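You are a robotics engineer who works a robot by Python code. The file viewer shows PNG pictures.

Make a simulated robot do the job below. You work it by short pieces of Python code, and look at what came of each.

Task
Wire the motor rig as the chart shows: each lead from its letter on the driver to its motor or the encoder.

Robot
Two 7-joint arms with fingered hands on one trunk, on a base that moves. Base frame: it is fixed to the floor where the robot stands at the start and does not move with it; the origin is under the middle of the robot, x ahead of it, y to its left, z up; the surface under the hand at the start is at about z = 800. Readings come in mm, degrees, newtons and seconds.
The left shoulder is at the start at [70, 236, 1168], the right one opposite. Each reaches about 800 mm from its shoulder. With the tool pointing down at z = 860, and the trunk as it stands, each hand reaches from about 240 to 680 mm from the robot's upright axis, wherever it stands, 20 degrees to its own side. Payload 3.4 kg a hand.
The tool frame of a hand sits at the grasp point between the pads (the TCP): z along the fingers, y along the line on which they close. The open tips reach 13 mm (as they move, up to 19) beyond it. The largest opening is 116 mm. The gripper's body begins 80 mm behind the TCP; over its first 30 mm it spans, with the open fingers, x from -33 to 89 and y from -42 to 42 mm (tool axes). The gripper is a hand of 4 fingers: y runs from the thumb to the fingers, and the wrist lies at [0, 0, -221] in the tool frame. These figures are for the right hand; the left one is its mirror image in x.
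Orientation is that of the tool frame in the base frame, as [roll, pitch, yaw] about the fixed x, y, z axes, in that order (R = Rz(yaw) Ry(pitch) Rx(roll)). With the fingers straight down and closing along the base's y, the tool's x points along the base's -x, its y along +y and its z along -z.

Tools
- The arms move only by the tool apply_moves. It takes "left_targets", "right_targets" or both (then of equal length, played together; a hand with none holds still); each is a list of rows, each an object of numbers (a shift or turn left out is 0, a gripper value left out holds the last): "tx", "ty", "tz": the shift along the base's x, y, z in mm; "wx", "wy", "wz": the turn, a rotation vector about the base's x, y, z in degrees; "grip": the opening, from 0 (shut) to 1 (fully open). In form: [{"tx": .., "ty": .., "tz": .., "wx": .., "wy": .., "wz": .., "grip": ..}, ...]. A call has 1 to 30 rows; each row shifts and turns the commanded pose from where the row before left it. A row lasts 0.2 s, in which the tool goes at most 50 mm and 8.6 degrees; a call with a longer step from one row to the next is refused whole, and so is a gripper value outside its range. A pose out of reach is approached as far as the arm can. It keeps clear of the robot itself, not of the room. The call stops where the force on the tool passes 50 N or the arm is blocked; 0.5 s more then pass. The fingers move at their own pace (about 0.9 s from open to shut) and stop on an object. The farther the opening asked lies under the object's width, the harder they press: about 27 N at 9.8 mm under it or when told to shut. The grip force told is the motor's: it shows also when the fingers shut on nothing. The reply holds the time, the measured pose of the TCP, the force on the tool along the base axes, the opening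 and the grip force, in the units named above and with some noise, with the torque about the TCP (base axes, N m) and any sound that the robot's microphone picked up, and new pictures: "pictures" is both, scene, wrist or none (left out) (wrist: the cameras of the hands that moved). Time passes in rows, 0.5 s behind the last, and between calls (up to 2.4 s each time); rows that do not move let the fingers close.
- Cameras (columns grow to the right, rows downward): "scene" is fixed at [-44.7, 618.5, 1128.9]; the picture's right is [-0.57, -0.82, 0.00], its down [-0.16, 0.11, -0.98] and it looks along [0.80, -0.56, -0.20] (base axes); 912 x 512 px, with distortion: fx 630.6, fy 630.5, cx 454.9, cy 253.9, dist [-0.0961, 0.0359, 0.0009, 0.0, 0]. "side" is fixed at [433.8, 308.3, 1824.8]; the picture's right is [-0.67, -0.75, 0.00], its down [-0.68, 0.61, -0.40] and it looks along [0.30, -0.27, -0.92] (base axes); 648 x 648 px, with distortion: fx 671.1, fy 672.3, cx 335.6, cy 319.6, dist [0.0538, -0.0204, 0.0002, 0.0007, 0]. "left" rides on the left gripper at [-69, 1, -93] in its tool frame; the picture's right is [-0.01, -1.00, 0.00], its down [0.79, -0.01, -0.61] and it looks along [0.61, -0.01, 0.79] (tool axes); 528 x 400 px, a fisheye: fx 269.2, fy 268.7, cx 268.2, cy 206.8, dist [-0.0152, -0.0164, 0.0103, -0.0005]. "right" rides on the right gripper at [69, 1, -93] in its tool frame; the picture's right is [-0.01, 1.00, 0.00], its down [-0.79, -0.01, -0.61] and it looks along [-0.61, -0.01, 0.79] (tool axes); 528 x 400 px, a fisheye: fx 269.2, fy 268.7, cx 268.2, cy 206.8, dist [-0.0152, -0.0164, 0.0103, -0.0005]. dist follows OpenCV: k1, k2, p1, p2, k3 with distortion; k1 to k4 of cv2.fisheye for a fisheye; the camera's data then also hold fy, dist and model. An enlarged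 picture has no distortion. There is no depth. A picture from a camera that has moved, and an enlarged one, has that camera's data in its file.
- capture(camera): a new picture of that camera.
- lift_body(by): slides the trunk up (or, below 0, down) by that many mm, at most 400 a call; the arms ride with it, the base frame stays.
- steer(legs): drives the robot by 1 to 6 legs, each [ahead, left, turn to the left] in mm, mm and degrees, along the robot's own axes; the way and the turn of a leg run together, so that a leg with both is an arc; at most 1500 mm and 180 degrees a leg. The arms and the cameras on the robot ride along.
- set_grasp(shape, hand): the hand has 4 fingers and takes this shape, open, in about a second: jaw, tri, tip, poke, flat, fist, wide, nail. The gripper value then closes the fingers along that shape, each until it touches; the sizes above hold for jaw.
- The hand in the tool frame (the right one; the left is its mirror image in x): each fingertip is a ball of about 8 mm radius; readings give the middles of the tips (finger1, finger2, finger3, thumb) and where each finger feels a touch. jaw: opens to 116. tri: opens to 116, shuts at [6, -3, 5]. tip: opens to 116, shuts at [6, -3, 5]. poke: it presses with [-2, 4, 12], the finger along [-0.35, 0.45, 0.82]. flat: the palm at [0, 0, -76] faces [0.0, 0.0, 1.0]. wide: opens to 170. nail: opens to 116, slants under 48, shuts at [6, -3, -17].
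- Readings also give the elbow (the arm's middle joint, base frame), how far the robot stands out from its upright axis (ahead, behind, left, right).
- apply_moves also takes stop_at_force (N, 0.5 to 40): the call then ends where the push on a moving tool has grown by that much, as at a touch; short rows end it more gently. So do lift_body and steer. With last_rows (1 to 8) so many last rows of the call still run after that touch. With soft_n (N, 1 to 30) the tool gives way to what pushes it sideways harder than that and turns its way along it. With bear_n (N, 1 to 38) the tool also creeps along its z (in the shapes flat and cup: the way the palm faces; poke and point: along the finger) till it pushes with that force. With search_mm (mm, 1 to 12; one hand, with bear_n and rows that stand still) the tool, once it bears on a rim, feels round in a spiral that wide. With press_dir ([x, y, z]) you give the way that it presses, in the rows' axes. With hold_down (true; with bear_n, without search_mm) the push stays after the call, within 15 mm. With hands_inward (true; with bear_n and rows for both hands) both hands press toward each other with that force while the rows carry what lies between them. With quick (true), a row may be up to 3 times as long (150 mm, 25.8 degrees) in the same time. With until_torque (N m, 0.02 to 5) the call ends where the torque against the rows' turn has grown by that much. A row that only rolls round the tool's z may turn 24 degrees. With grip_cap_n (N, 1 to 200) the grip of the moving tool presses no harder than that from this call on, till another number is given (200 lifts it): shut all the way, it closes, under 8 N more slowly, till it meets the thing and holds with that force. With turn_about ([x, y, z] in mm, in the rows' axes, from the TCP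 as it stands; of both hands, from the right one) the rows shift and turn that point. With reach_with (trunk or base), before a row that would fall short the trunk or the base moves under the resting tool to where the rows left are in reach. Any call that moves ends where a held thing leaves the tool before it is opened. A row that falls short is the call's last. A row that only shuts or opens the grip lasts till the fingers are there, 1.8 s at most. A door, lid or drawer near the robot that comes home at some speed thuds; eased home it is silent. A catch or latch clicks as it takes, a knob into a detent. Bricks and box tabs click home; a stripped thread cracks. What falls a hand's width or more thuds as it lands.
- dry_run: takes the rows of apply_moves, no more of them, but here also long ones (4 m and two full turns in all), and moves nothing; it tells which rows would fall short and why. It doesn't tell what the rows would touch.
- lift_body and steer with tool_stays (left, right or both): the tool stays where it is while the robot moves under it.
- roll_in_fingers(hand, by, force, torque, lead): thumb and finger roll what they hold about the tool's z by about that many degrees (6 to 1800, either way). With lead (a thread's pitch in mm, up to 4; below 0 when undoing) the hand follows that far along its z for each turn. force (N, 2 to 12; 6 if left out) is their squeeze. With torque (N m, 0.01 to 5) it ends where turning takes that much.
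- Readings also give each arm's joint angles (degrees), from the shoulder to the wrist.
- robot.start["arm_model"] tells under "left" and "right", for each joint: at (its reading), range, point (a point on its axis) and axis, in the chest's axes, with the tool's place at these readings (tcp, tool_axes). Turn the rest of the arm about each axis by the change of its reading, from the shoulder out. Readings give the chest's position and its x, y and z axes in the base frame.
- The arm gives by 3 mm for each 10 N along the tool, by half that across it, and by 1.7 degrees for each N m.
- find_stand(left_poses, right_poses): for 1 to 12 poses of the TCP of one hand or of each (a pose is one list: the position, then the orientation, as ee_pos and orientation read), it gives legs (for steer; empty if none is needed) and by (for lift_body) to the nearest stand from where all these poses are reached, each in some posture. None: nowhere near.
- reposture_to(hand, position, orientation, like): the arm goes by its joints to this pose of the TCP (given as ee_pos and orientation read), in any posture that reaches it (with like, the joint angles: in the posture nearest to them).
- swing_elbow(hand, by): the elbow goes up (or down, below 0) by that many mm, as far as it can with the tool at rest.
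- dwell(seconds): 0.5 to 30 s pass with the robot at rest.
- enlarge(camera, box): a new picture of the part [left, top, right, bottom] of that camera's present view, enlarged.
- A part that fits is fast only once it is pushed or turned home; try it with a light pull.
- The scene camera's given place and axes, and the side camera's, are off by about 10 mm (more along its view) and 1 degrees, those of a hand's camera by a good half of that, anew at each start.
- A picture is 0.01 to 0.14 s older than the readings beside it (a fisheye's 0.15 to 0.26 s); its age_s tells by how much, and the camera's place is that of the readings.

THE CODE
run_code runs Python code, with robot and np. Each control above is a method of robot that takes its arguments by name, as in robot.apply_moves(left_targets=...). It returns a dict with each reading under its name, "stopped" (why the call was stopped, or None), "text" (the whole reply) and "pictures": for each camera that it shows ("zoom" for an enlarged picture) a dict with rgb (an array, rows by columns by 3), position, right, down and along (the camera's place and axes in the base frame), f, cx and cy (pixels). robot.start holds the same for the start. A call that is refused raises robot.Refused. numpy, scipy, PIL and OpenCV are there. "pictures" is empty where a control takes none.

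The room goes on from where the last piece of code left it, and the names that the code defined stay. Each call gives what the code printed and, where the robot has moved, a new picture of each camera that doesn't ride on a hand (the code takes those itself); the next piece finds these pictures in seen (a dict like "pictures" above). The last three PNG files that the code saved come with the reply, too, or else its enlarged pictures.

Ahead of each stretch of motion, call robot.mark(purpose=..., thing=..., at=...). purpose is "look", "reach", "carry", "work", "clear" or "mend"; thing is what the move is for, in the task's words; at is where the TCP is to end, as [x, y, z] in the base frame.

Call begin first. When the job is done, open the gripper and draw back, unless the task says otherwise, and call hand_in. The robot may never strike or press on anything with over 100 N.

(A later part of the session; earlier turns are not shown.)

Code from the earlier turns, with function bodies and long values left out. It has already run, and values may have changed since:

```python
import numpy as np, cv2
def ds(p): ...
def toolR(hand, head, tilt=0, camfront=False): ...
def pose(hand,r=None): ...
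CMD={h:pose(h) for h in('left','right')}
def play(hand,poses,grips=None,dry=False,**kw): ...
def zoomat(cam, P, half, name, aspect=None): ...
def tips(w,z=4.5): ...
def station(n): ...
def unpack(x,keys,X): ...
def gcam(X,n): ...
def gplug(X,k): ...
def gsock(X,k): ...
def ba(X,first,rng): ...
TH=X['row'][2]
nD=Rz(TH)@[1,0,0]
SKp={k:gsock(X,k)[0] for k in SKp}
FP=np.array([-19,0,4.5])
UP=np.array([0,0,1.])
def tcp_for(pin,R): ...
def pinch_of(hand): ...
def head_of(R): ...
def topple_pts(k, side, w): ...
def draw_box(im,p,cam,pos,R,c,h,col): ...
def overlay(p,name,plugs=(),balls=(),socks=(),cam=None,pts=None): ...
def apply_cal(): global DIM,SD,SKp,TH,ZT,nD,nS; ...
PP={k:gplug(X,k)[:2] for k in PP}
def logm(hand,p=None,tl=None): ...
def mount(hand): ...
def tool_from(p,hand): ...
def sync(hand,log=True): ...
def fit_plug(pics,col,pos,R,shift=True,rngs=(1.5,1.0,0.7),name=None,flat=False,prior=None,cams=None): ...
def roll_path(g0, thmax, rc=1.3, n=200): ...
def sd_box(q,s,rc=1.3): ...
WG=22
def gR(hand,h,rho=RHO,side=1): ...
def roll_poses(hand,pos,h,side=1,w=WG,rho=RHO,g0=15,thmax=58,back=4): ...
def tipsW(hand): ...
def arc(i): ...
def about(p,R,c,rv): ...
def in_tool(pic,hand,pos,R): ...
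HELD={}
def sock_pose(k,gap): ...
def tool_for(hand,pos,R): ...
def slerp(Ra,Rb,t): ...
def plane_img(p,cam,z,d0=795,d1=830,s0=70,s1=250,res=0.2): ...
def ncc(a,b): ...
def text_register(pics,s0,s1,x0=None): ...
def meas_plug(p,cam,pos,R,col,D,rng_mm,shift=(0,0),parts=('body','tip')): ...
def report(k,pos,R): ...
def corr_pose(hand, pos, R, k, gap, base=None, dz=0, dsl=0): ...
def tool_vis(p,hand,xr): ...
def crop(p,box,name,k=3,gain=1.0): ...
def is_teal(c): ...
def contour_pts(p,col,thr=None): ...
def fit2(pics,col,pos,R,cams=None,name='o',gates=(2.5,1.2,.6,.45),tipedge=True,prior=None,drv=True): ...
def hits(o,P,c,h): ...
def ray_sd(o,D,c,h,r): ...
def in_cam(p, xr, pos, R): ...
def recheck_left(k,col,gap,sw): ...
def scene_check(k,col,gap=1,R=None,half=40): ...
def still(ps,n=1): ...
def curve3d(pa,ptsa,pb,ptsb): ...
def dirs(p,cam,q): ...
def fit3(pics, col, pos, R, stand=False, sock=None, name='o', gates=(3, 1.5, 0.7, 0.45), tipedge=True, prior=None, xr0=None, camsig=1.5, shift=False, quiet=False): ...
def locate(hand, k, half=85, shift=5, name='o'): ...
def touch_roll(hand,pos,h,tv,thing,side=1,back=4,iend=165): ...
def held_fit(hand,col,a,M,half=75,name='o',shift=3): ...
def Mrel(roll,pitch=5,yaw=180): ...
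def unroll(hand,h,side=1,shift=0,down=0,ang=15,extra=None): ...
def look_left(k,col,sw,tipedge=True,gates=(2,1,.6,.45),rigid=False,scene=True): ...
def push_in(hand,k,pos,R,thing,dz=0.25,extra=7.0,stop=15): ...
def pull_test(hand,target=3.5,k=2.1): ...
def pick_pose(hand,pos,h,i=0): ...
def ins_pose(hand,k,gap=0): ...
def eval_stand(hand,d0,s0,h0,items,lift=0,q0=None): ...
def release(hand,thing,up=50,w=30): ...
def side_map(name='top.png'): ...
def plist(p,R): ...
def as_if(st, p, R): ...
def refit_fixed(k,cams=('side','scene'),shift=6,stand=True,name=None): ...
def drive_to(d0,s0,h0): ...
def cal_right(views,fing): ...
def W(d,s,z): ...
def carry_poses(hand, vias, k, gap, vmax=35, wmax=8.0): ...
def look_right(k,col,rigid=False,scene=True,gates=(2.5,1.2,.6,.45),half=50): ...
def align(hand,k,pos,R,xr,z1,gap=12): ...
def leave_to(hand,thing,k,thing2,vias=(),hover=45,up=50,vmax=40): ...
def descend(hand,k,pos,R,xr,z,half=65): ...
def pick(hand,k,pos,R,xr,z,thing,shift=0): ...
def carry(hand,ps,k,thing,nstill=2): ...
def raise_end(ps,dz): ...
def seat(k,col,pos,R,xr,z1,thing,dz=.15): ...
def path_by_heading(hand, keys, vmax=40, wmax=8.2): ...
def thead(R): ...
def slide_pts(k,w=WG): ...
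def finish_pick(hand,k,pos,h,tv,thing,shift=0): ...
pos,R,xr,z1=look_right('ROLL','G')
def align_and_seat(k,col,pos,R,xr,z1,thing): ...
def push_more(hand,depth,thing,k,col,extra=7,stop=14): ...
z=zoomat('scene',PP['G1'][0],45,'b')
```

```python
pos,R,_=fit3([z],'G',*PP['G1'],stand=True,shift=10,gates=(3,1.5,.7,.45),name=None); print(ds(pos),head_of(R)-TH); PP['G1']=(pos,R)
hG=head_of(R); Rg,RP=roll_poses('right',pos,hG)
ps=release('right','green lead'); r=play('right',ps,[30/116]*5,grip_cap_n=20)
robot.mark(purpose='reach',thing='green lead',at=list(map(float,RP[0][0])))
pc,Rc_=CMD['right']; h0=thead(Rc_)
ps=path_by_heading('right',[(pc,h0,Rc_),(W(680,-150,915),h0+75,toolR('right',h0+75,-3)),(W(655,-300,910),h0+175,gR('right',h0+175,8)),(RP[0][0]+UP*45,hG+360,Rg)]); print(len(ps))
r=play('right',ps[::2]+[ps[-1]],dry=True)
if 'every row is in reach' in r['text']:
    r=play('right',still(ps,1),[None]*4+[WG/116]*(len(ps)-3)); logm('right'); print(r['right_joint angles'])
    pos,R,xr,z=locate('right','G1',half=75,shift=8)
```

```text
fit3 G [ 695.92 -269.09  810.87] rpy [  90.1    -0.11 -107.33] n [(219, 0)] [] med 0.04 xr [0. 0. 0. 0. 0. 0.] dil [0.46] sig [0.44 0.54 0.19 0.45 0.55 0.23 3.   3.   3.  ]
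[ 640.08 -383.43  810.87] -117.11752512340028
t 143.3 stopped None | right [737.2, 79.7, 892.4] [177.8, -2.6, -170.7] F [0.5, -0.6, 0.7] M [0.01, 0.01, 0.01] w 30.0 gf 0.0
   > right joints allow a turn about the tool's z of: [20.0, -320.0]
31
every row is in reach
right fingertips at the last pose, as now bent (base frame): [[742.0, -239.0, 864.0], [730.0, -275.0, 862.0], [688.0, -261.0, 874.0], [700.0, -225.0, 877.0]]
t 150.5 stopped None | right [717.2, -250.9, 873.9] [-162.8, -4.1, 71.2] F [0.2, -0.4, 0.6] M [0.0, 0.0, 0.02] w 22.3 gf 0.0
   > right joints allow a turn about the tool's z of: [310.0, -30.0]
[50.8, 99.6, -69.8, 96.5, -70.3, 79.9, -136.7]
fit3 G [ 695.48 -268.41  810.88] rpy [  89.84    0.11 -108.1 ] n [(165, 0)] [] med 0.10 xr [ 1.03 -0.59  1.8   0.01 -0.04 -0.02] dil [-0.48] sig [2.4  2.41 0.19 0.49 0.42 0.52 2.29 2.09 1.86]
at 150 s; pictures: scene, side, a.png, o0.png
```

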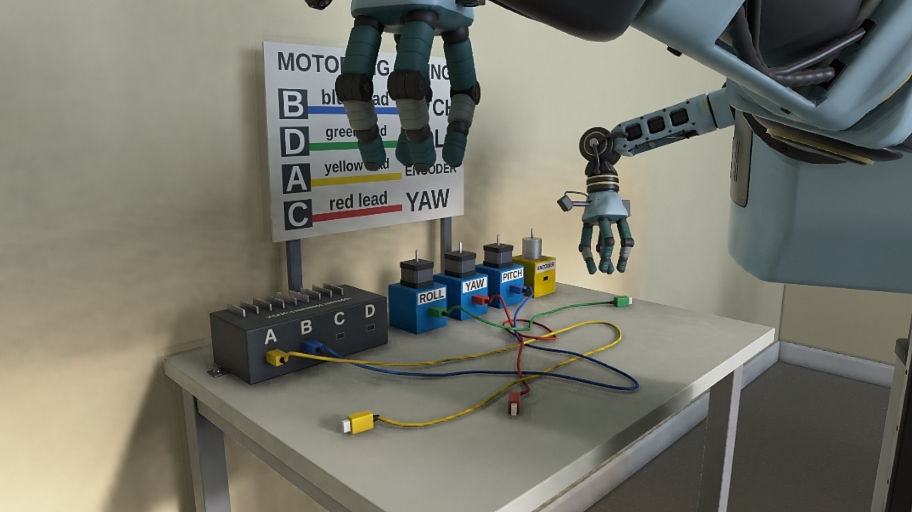

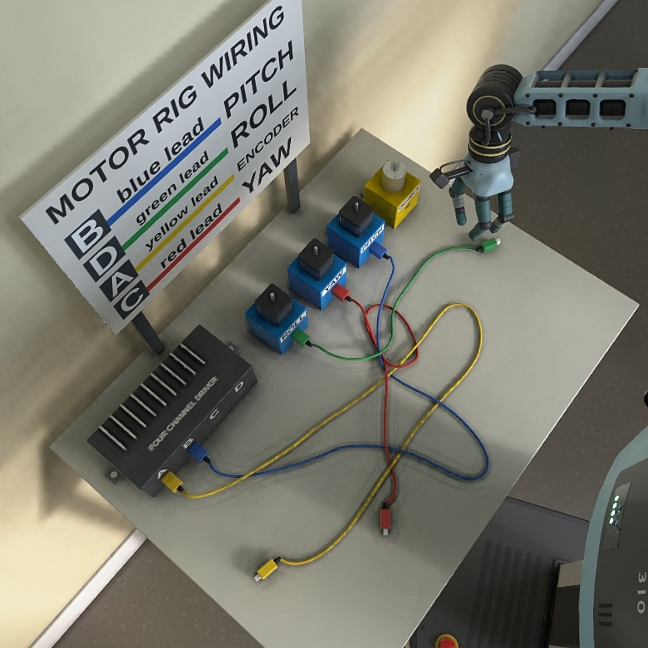

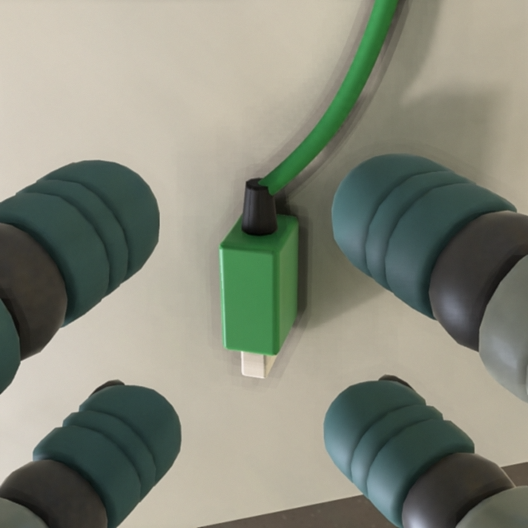

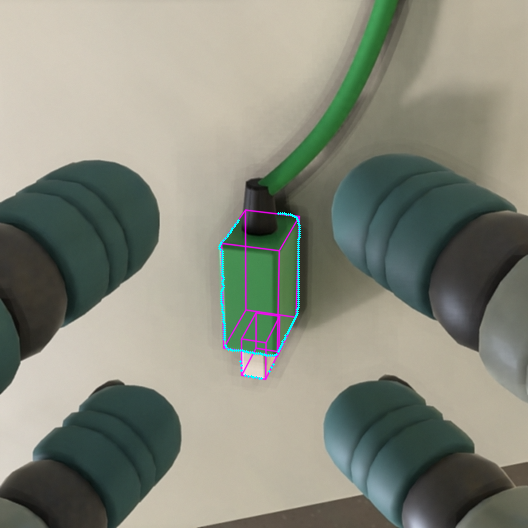

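```python
if pick('right','G1',pos,R,xr,z,'green lead',shift=0):
    HELD['right']=(HELD['right'][0],slerp(HELD['right'][1],Mrel(-2,6,179),.5))
    ps=raise_end(carry_poses('right',[(630,-392,848,-125),(598,-368,905,-165),(595,-250,940,-225),(595,-60,930,-278),(650,58,900,-325),(714,79,866,-355)],'D',20),2); print(len(ps))
    r=play('right',ps[::2]+[ps[-1]],dry=True)
```

```text
t 151.7 stopped None | right [713.1, -250.5, 831.0] [-163.1, -4.6, 70.7] F [-0.2, 0.2, 0.1] M [-0.05, -0.02, 0.03] w 22.3 gf 0.1
   > left_mean force: [0.0, 0.25, -0.06]
   > right_mean force: [0.08, -0.46, -0.58]
   > right joints allow a turn about the tool's z of: [310.0, -30.0]
fit3 G [ 695.07 -267.45  810.88] rpy [  90.04    0.21 -108.12] n [(184, 0)] [] med 0.07 xr [ 0.71  0.14  0.77  0.04 -0.   -0.01] dil [-0.23] sig [2.31 2.39 0.19 0.45 0.41 0.5  2.22 2.06 1.59]
to start of roll (fwd,left,up) [-0.31 -1.23 -2.47]
t 153.8 stopped stopped in row 7 (right hand): the force on the tool changed by as much as was asked; the commanded pose now lies on the row's line, as far along as the tool got | right [710.6, -250.4, 826.3] [-163.1, -5.1, 70.3] F [0.3, -0.6, 0.4] M [0.02, 0.03, -0.01] w 21.9 gf 0.0
   > right_touch: [-, -, [-19.6, -16.5, 10.6], -]
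   > right joints allow a turn about the tool's z of: [310.0, -30.0]
   > stopped in row 7 (right hand): the force on the tool changed by as much as was asked; the commanded pose now lies on the row's line, as far along as the tool got
t 156.1 stopped None | right [697.2, -245.2, 819.1] [-163.1, -5.1, 70.3] F [0.4, -0.2, -0.1] M [-0.02, 0.0, -0.01] w 14.0 gf 3.2
   > right_touch: [-, [-18.9, 7.7, 4.2], [-18.8, -11.2, 6.2], -]
   > right joints allow a turn about the tool's z of: [310.0, -30.0]
[[19.2, 10.8, 3.7], [-18.6, 15.0, 4.3], [-18.8, -16.6, 5.0], [19.5, -11.0, 3.0]]
fit3 G [ 688.14 -265.42  813.96] rpy [ 147.82   -4.26 -100.06] n [(212, 0)] [] med 0.03 xr [ 0.  0.  0.  0. -0.  0.] dil [-0.24] sig [0.72 0.77 0.98 0.73 1.15 0.39 0.02 0.02 0.02]
held [-22.85  -2.27   4.48] [-16.02  11.79 173.35]
t 157.4 stopped None | right [694.6, -245.5, 817.4] [-178.0, -5.4, 71.4] F [-1.2, -0.2, 1.2] M [-0.03, 0.0, 0.02] w 12.9 gf 3.1
   > right_touch: [-, [-19.1, 8.5, 4.5], [-18.3, -11.1, 5.7], -]
   > right joints allow a turn about the tool's z of: [290.0, -40.0]
fit3 G [ 685.76 -265.44  811.09] rpy [ 173.82   -3.58 -101.52] n [(170, 0)] [] med 0.04 xr [ 0.  0. -0.  0. -0. -0.] dil [0.11] sig [0.63 0.85 1.05 0.9  1.12 0.48 0.02 0.02 0.02]
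held [-22.    -2.04   2.98] [ -4.81   9.27 173.32]
35
every row is in reach
right fingertips at the last pose, as now bent (base frame): [[686.0, 213.0, 841.0], [723.0, 221.0, 835.0], [726.0, 191.0, 832.0], [688.0, 193.0, 840.0]]
at 158 s; pictures: scene, side, p0.png, a.png, o0.png
```

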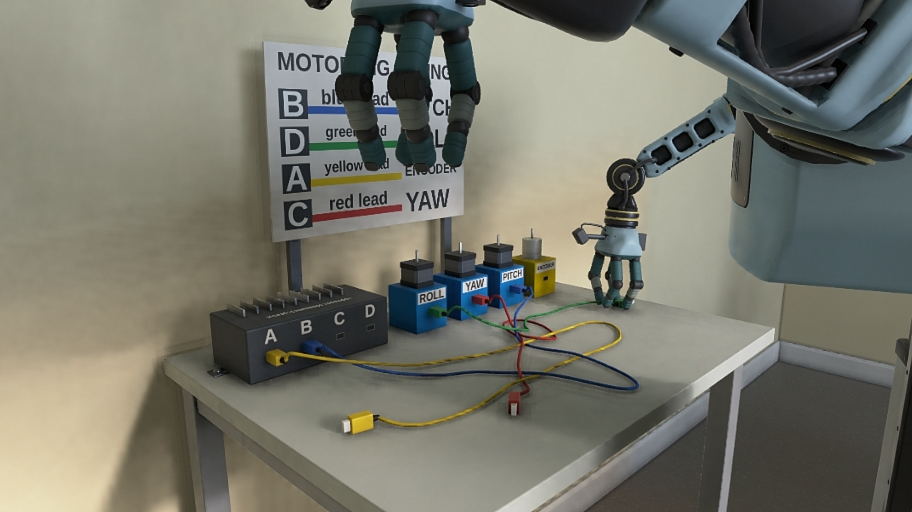

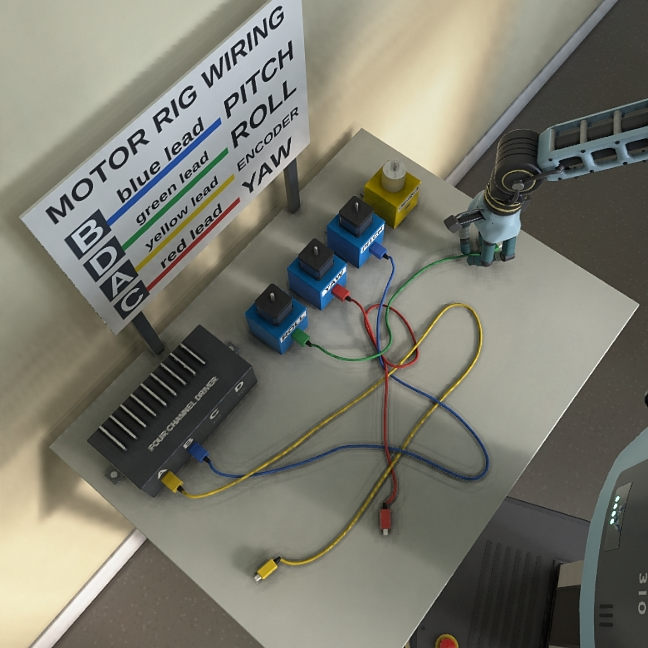

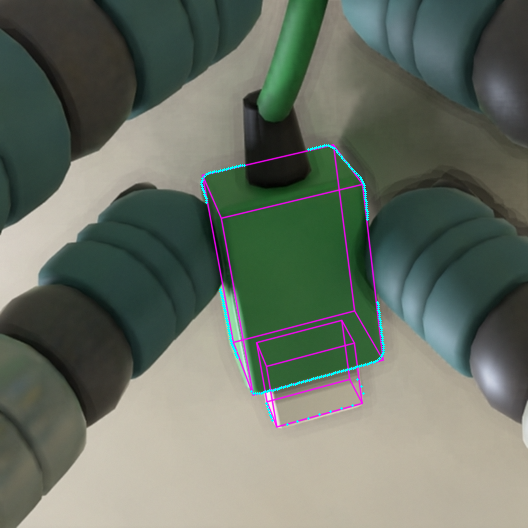

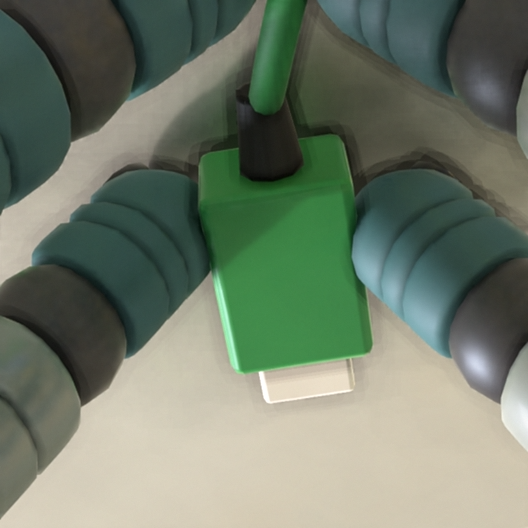

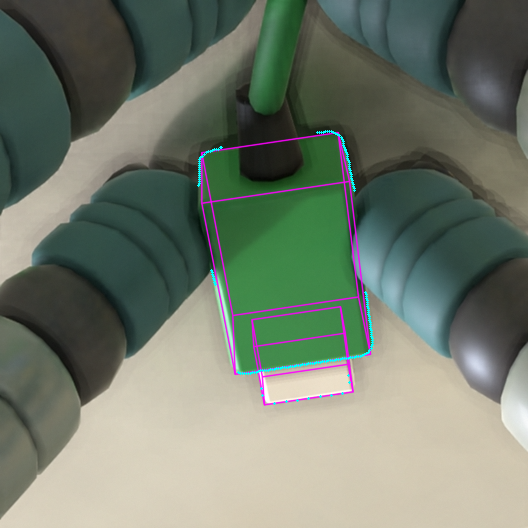

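```python
def flatten(hand,col,down=1.2,ang=2):
    pc,Rc_=CMD[hand]; l=Rc_@[0,1,0]; l[2]=0; p,R=about(pc,Rc_,pc+Rc_@FP,-l*ang)
    r=play(hand,[(p-UP*down,R)]*2); a,M=HELD[hand]; HELD[hand]=held_fit(hand,col,a,slerp(M,Mrel(-4,4,175),.7),half=60)
flatten('right','G')
```

```text
t 158.3 stopped None | right [696.4, -243.7, 816.0] [-178.3, -3.2, 71.5] F [-1.7, 0.3, 2.4] M [-0.03, 0.05, 0.0] w 12.9 gf 3.1
   > right_touch: [-, [-20.2, 8.8, 5.5], [-19.0, -12.6, 6.6], -]
   > right joints allow a turn about the tool's z of: [290.0, -50.0]
fit3 G [ 688.73 -264.04  809.91] rpy [ 175.     -2.98 -101.7 ] n [(184, 0)] [] med 0.04 xr [ 0.  0.  0.  0. -0.  0.] dil [0.02] sig [0.64 0.88 1.04 0.84 1.07 0.44 0.02 0.02 0.02]
held [-21.97  -2.01   3.25] [ -3.79   6.28 173.29]
at 158 s; pictures: scene, side, a.png, o0.png
```

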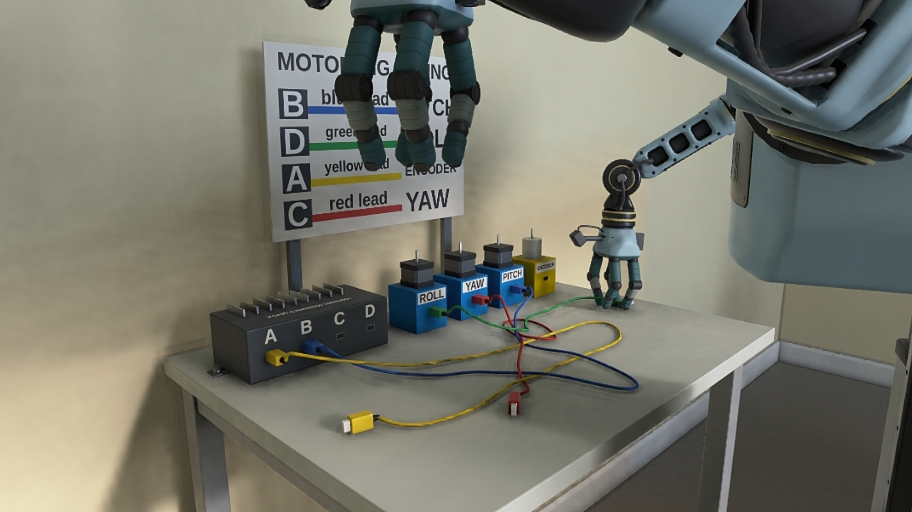

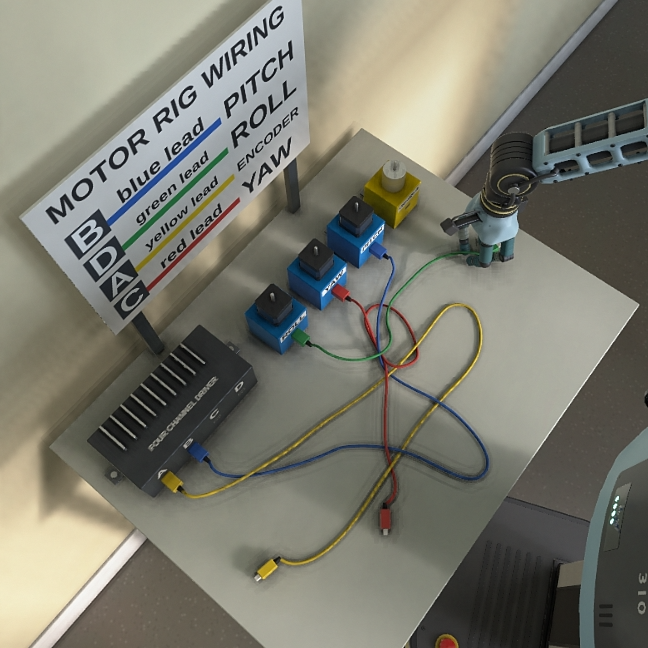

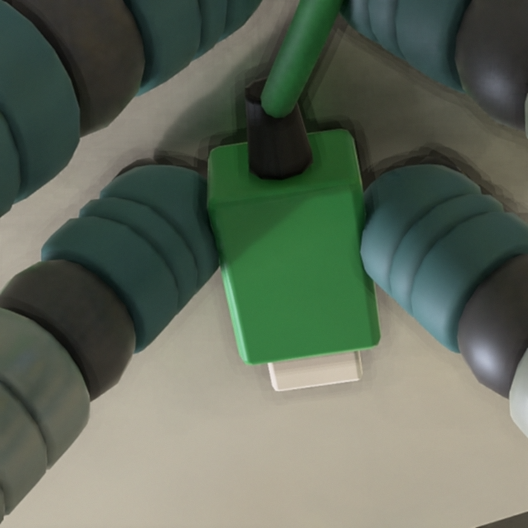

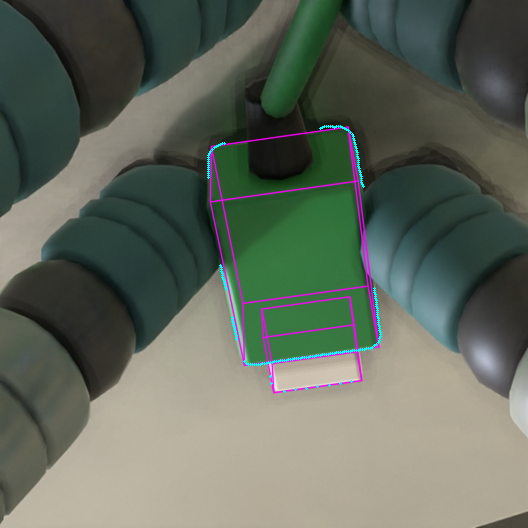

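```python
HELD['right']=(HELD['right'][0],slerp(HELD['right'][1],Mrel(-2,5,177),.5))
ps=raise_end(carry_poses('right',[(630,-392,848,-120),(598,-368,905,-162),(595,-250,940,-225),(595,-60,930,-278),(650,58,900,-325),(714,79,866,-355)],'D',20),2); print(len(ps))
r=play('right',ps[::2]+[ps[-1]],dry=True)
if 'every row is in reach' in r['text']:
    r=carry('right',ps,'D','green lead')
    pos,R,xr,z1=look_right('D','G')
```

```text
35
every row is in reach
right fingertips at the last pose, as now bent (base frame): [[686.0, 213.0, 840.0], [723.0, 221.0, 835.0], [726.0, 191.0, 833.0], [688.0, 194.0, 839.0]]
t 167.5 stopped None | right [706.2, 205.6, 839.7] [177.4, -6.2, -174.9] F [-0.4, 1.0, -0.4] M [-0.02, -0.03, -0.01] w 12.2 gf 18.2
   > left_mean force: [-0.02, 0.18, 0.25]
   > right_mean force: [0.58, -0.26, -0.28]
   > right_touch: [-, [-19.1, 7.5, 3.8], [-17.8, -11.5, 4.2], -]
   > right joints allow a turn about the tool's z of: [10.0, -330.0]
[[19.3, 4.0, 1.3], [-18.7, 11.5, 3.2], [-18.5, -16.6, 3.9], [17.9, -7.2, 0.8]] [69.4, 19.9, -74.3, 64.7, -104.4, 88.7, 159.1]
fit3 G [729.77 208.24 833.99] rpy [-178.69    2.23    8.49] n [(246, 0), (66, 0)] [28] med 0.03 xr [ 0.22  1.33  0.65 -0.18  0.04 -0.08] dil [-0.23 -0.21] sig [0.28 0.13 0.17 0.61 0.4  0.34 0.62 0.75 0.6 ]
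socket D tip off d,s,z [-11.86   1.36  -2.72] roll,pitch,yaw [ 1.31  2.23 -1.29]
held [-22.56  -1.63   3.33] [ -1.51   3.93 176.24]
at 168 s; pictures: scene, side, w3.png, o0.png, o1.png
```

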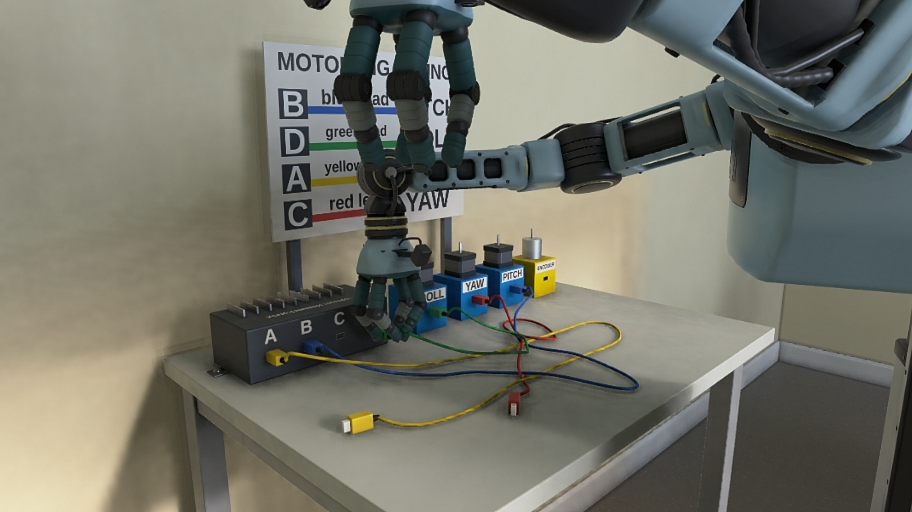

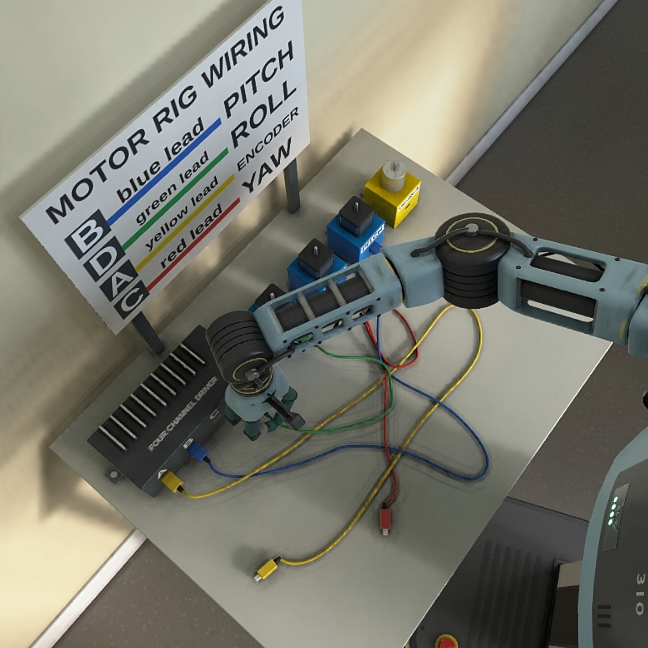

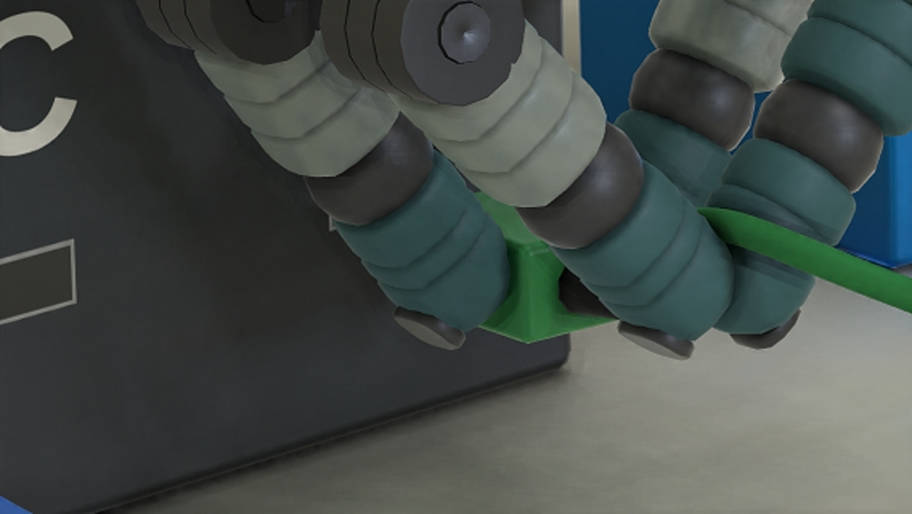

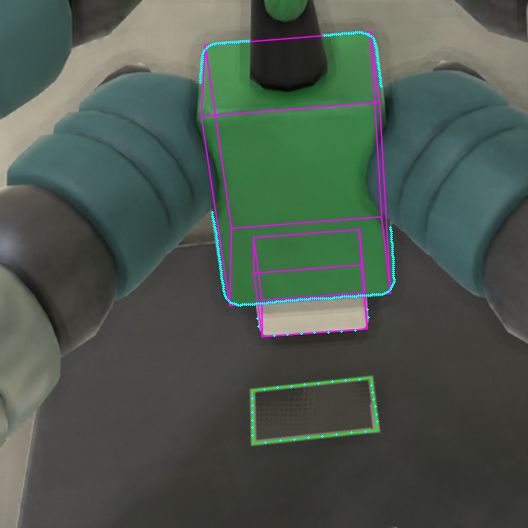

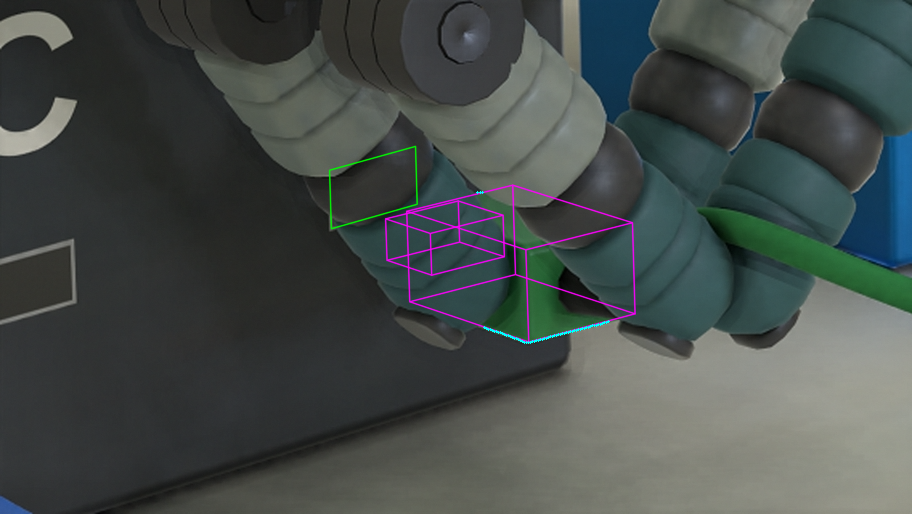

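```python
align_and_seat('D','G',pos,R,xr,z1,'green lead')
```

```text
socket D tip off d,s,z [-11.86   1.36  -2.72] roll,pitch,yaw [ 1.31  2.23 -1.29]
t 168.4 stopped None | right [713.6, 204.3, 842.6] [178.8, -3.8, -173.7] F [-0.3, 0.0, 0.7] M [-0.01, 0.04, -0.02] w 12.2 gf 18.2
   > left_mean force: [-0.08, -0.37, -0.09]
   > right_mean force: [0.52, 0.3, -0.47]
   > right_touch: [-, [-19.1, 6.8, 3.7], [-18.3, -10.3, 4.0], -]
   > right joints allow a turn about the tool's z of: [10.0, -330.0]
fit3 G [737.87 208.15 836.3 ] rpy [-179.95   -0.18   10.  ] n [(244, 0), (58, 0)] [17] med 0.03 xr [ 2.08  1.44  1.28  0.03 -0.06  0.  ] dil [-0.25  0.02] sig [0.26 0.1  0.18 0.39 0.32 0.3  0.63 0.59 0.37]
socket D tip off d,s,z [-3.87  0.46  0.46] roll,pitch,yaw [ 0.05 -0.18  0.22]
held [-22.54  -1.65   3.35] [ -1.51   3.89 176.26]
socket D tip off d,s,z [-3.87  0.46  0.46] roll,pitch,yaw [ 0.05 -0.18  0.22]
socket D tip off d,s,z [-3.87  0.46  0.46] roll,pitch,yaw [ 0.05 -0.18  0.22]
t 171.5 stopped None | right [727.2, 208.1, 840.6] [179.0, -4.3, -174.0] F [-10.6, -1.9, 0.8] M [-0.01, 0.02, -0.03] w 12.2 gf 18.4
   > right_touch: [-, [-19.0, 6.5, 2.3], [-18.0, -11.1, 4.1], -]
   > right joints allow a turn about the tool's z of: [20.0, -320.0]
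   > heard: snap
t 172.3 stopped None | right [725.4, 207.7, 840.4] [178.8, -4.1, -174.1] F [-1.1, 0.3, 2.0] M [0.01, -0.04, 0.02] w 12.2 gf 17.7
   > left_mean force: [-0.01, 0.13, -0.05]
   > right_mean force: [-1.77, -0.17, 2.12]
   > right_touch: [-, [-18.4, 6.7, 3.3], [-18.0, -10.7, 4.3], -]
   > right joints allow a turn about the tool's z of: [20.0, -320.0]
pull -1.0 N
fit2 G [750.07 209.87 835.91] rpy [179.97   0.02   9.81] n [(59, 0)] med 0.02 dil [-0.] sig [0.42 0.16 0.21 0.57 0.61 0.61]
socket D tip off d,s,z [ 8.44  0.01 -0.  ] roll,pitch,yaw [-0.03  0.02  0.02]
at 172 s; pictures: scene, side, w3.png, o0.png, a.png
```

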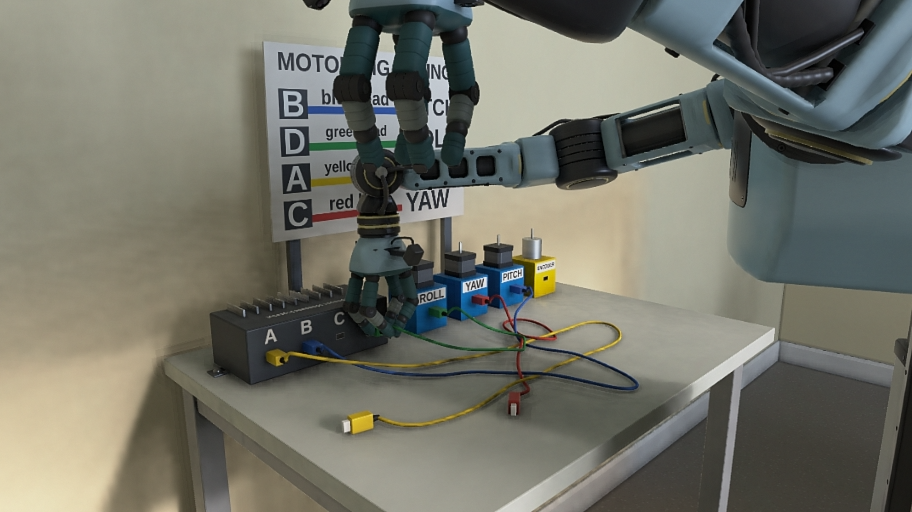

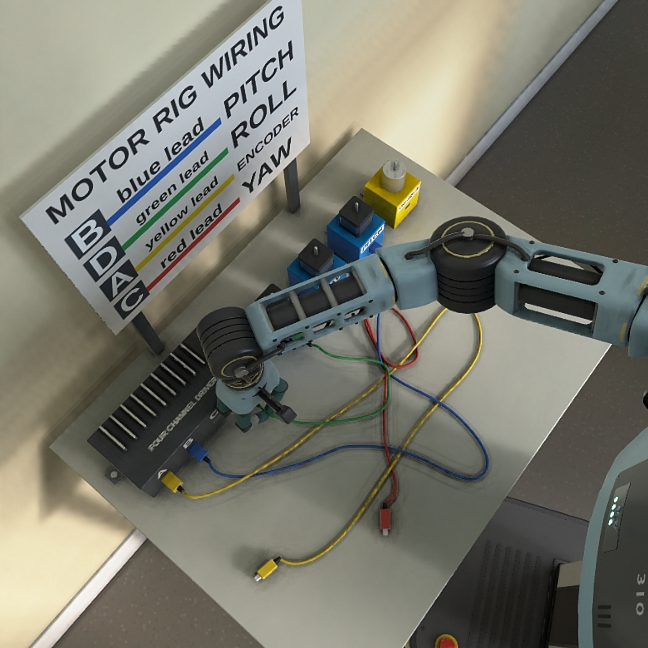

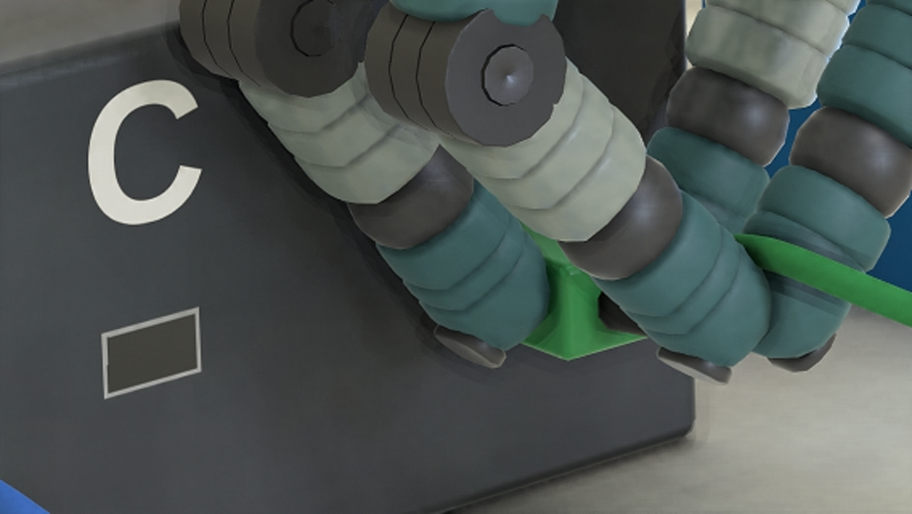

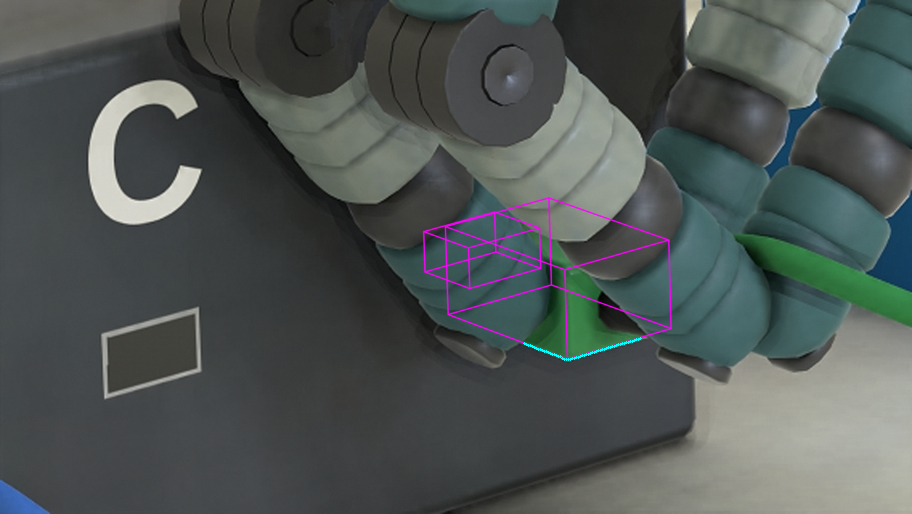

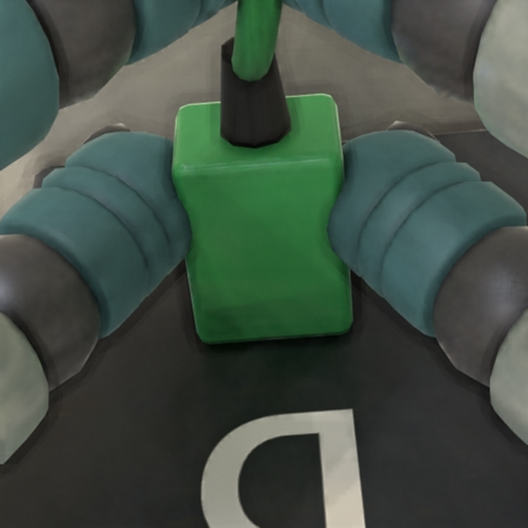

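```python
pc,Rc_=CMD['right']
robot.mark(purpose='work',thing='green lead',at=list(map(float,pose('right')[0])))
r=play('right',[(pc-nD*a,Rc_) for a in (1.8,3.3,3.3,3.3)]); print('pull %.1f N'%(np.array(r['right_force'])@nD))
_=scene_check('D','G',0); _=zoomat('right',SKp['D']-nD*8,55,'a')
refit_fixed('Y2',name='o'); side_map()
```

```text
t 173.3 stopped None | right [725.4, 206.5, 840.2] [178.8, -3.7, -173.9] F [6.4, 2.5, -0.4] M [0.04, -0.07, 0.12] w 12.1 gf 17.9
   > left_mean force: [-0.54, -0.34, 0.36]
   > right_mean force: [6.54, 3.55, 0.34]
   > right_touch: [-, [-19.6, 8.0, 3.9], [-17.7, -10.1, 3.8], -]
   > right joints allow a turn about the tool's z of: [20.0, -320.0]
pull 6.7 N
fit2 G [749.38 209.75 835.99] rpy [179.9   -0.01   9.82] n [(56, 0)] med 0.02 dil [-0.] sig [0.43 0.16 0.21 0.58 0.61 0.62]
socket D tip off d,s,z [7.74 0.01 0.09] roll,pitch,yaw [-0.1  -0.01  0.04]
fit3 Y [542.86 341.43 810.71] rpy [90.01 -0.22 88.9 ] n [(177, 0), (347, 67)] [] med 0.04 xr [ 0.  0. -0.  0. -0. -0.] dil [1.  1.5] sig [0.04 0.03 0.04 0.37 0.22 0.19 3.   3.   3.  ]
Y2 moved [0.04 0.14 0.  ] [592.98 244.22 810.71] 79.11371463636578
at 173 s; pictures: scene, side, o0.png, o1.png, top.png
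```

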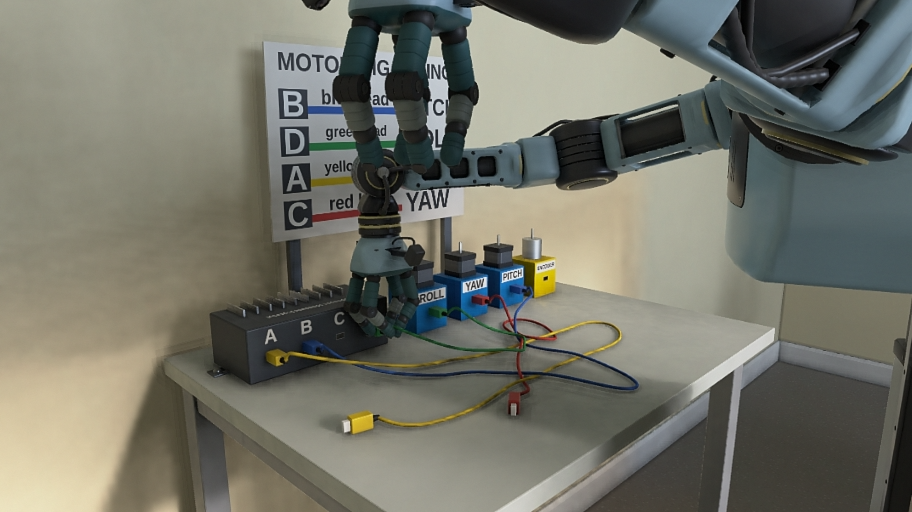

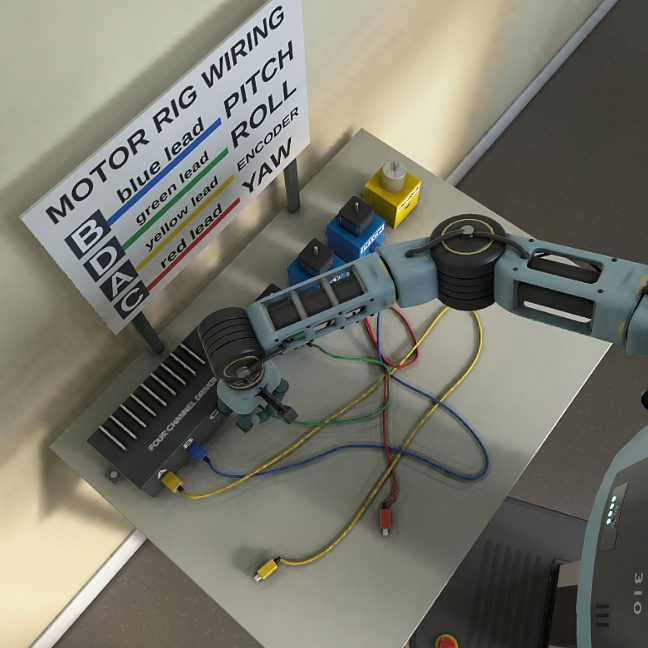

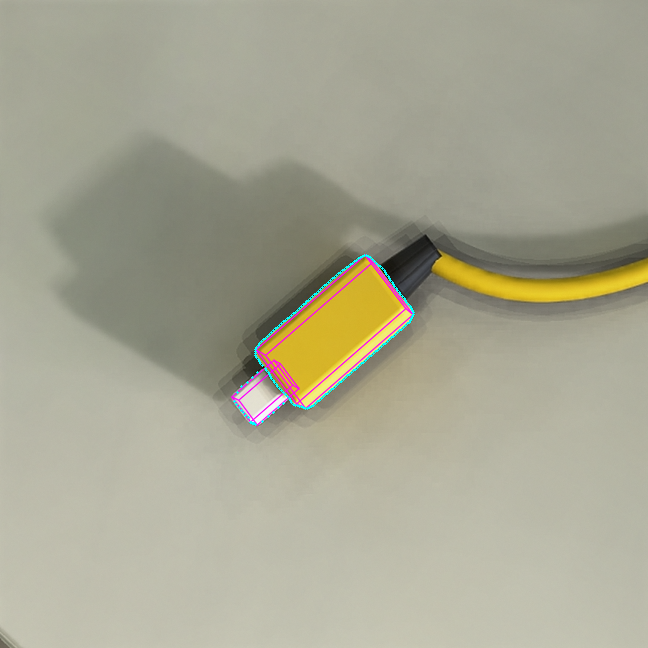

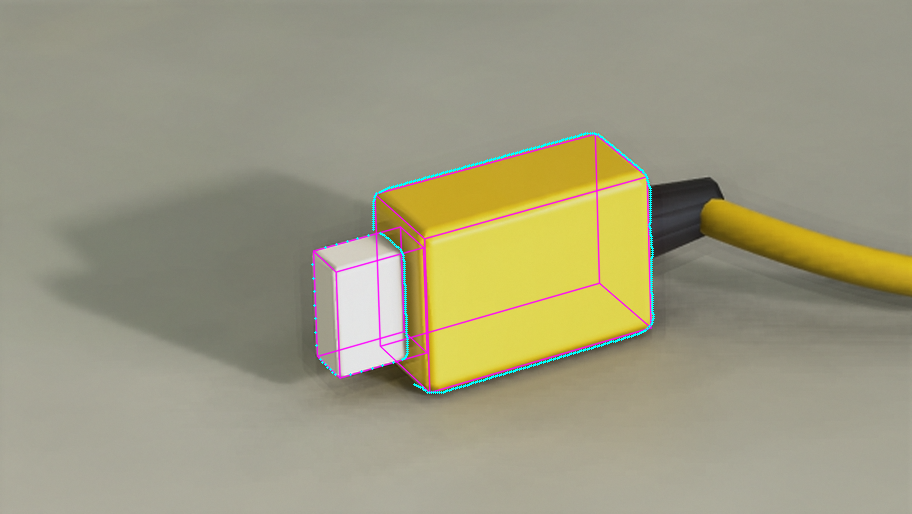

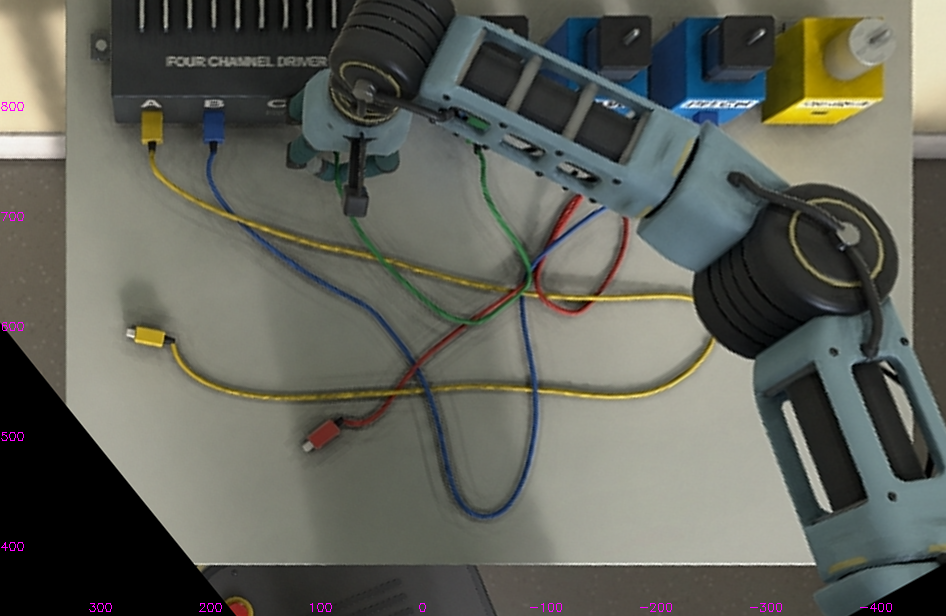

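```python
print('left',pose('left')[0],ds(pose('left')[0]))
pos,R=PP['Y2']; Rg,RP=roll_poses('right',pos,head_of(R)); print(ds(RP[0][0]),thead(Rg),head_of(R))
pc,Rc_=CMD['right']; p1=pc-nD*8+UP*50
ps=path_by_heading('right',[(p1,thead(Rc_),Rc_),(W(690,150,895),45,toolR('right',45,-3)),(RP[0][0]+UP*45,head_of(R),Rg)])
print(len(ps)); 
for p,RR in ps: print(ds(p).round(),round(thead(RR)))
_=play('right',[(p1,Rc_)]+ps+[(RP[0][0],Rg),(RP[-1][0],Rg)],dry=True)
```

```text
left [ 339.8  392.  1110.7] [ 401.47  328.56 1110.7 ]
[576.59 224.42 827.94] 87.43147601008307 88.89673725334634
12
[737.  91. 892.] 11
[729. 104. 894.] 19
[719. 118. 895.] 26
[708. 132. 895.] 34
[695. 145. 895.] 42
[681. 158. 895.] 50
[665. 171. 893.] 57
[647. 184. 890.] 65
[628. 196. 886.] 72
[607. 208. 881.] 78
[586. 220. 875.] 85
[577. 224. 873.] 87
every row is in reach
right fingertips at the last pose, as now bent (base frame): [[540.0, 297.0, 821.0], [535.0, 335.0, 813.0], [561.0, 334.0, 821.0], [551.0, 298.0, 824.0]]
at 173 s; pictures: scene, side
```

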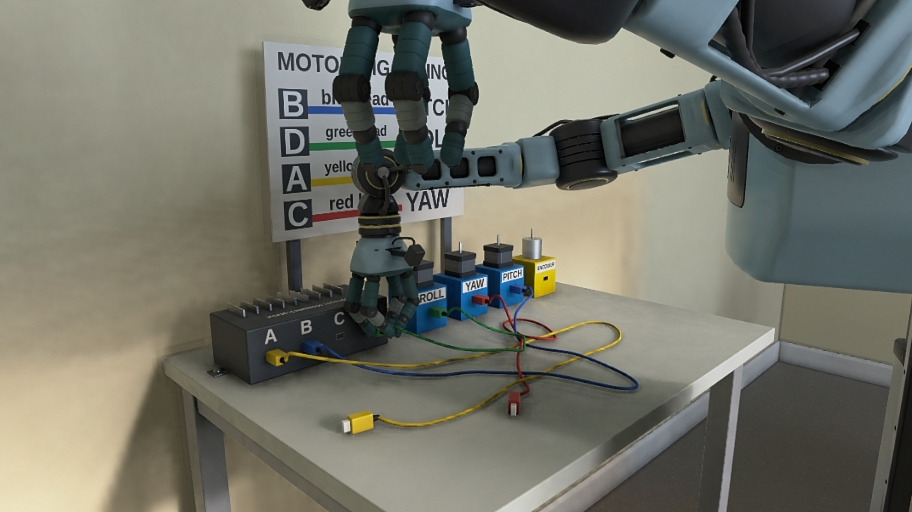

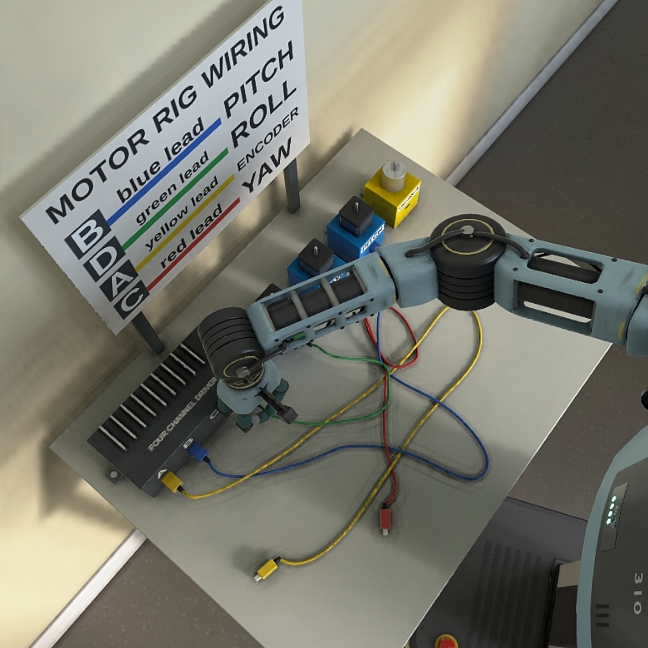

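```python
ps=release('right','green lead'); ps=[(p+nD*1.5,RR) for p,RR in ps]
play('right',ps,[30/116]*5,grip_cap_n=20)
pos,R=PP['Y2']; Rg,RP=roll_poses('right',pos,head_of(R)); pc,Rc_=CMD['right']
robot.mark(purpose='reach',thing='yellow lead',at=list(map(float,RP[0][0])))
ps=path_by_heading('right',[(pc,thead(Rc_),Rc_),(W(690,150,895),45,toolR('right',45,-3)),(RP[0][0]+UP*45,head_of(R),Rg)])
r=play('right',still(ps,1),[None]*4+[WG/116]*(len(ps)-3)); logm('right'); print(r['right_joint angles'])
pos,R,xr,z=locate('right','Y2',half=75,shift=8)
```

```text
t 174.7 stopped None | right [715.5, 204.1, 891.1] [178.9, -4.0, -174.1] F [0.2, 0.5, -0.2] M [-0.01, 0.06, 0.02] w 30.7 gf 0.1
   > right joints allow a turn about the tool's z of: [10.0, -330.0]
t 177.6 stopped None | right [528.7, 316.6, 873.5] [-162.9, -4.9, -92.7] F [-0.2, 1.0, 0.9] M [0.0, 0.02, 0.0] w 21.1 gf 0.1
   > right joints allow a turn about the tool's z of: [60.0, -280.0]
[79.4, -11.7, -92.8, 67.1, -113.2, 96.6, 112.9]
fit3 Y [542.1  340.45 810.87] rpy [90.18  0.18 89.15] n [(172, 0)] [] med 0.04 xr [-0.56  0.61  0.32  0.05  0.05  0.01] dil [0.51] sig [2.37 2.43 0.19 0.45 0.37 0.51 2.26 2.12 1.68]
at 178 s; pictures: scene, side, a.png, o0.png
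```

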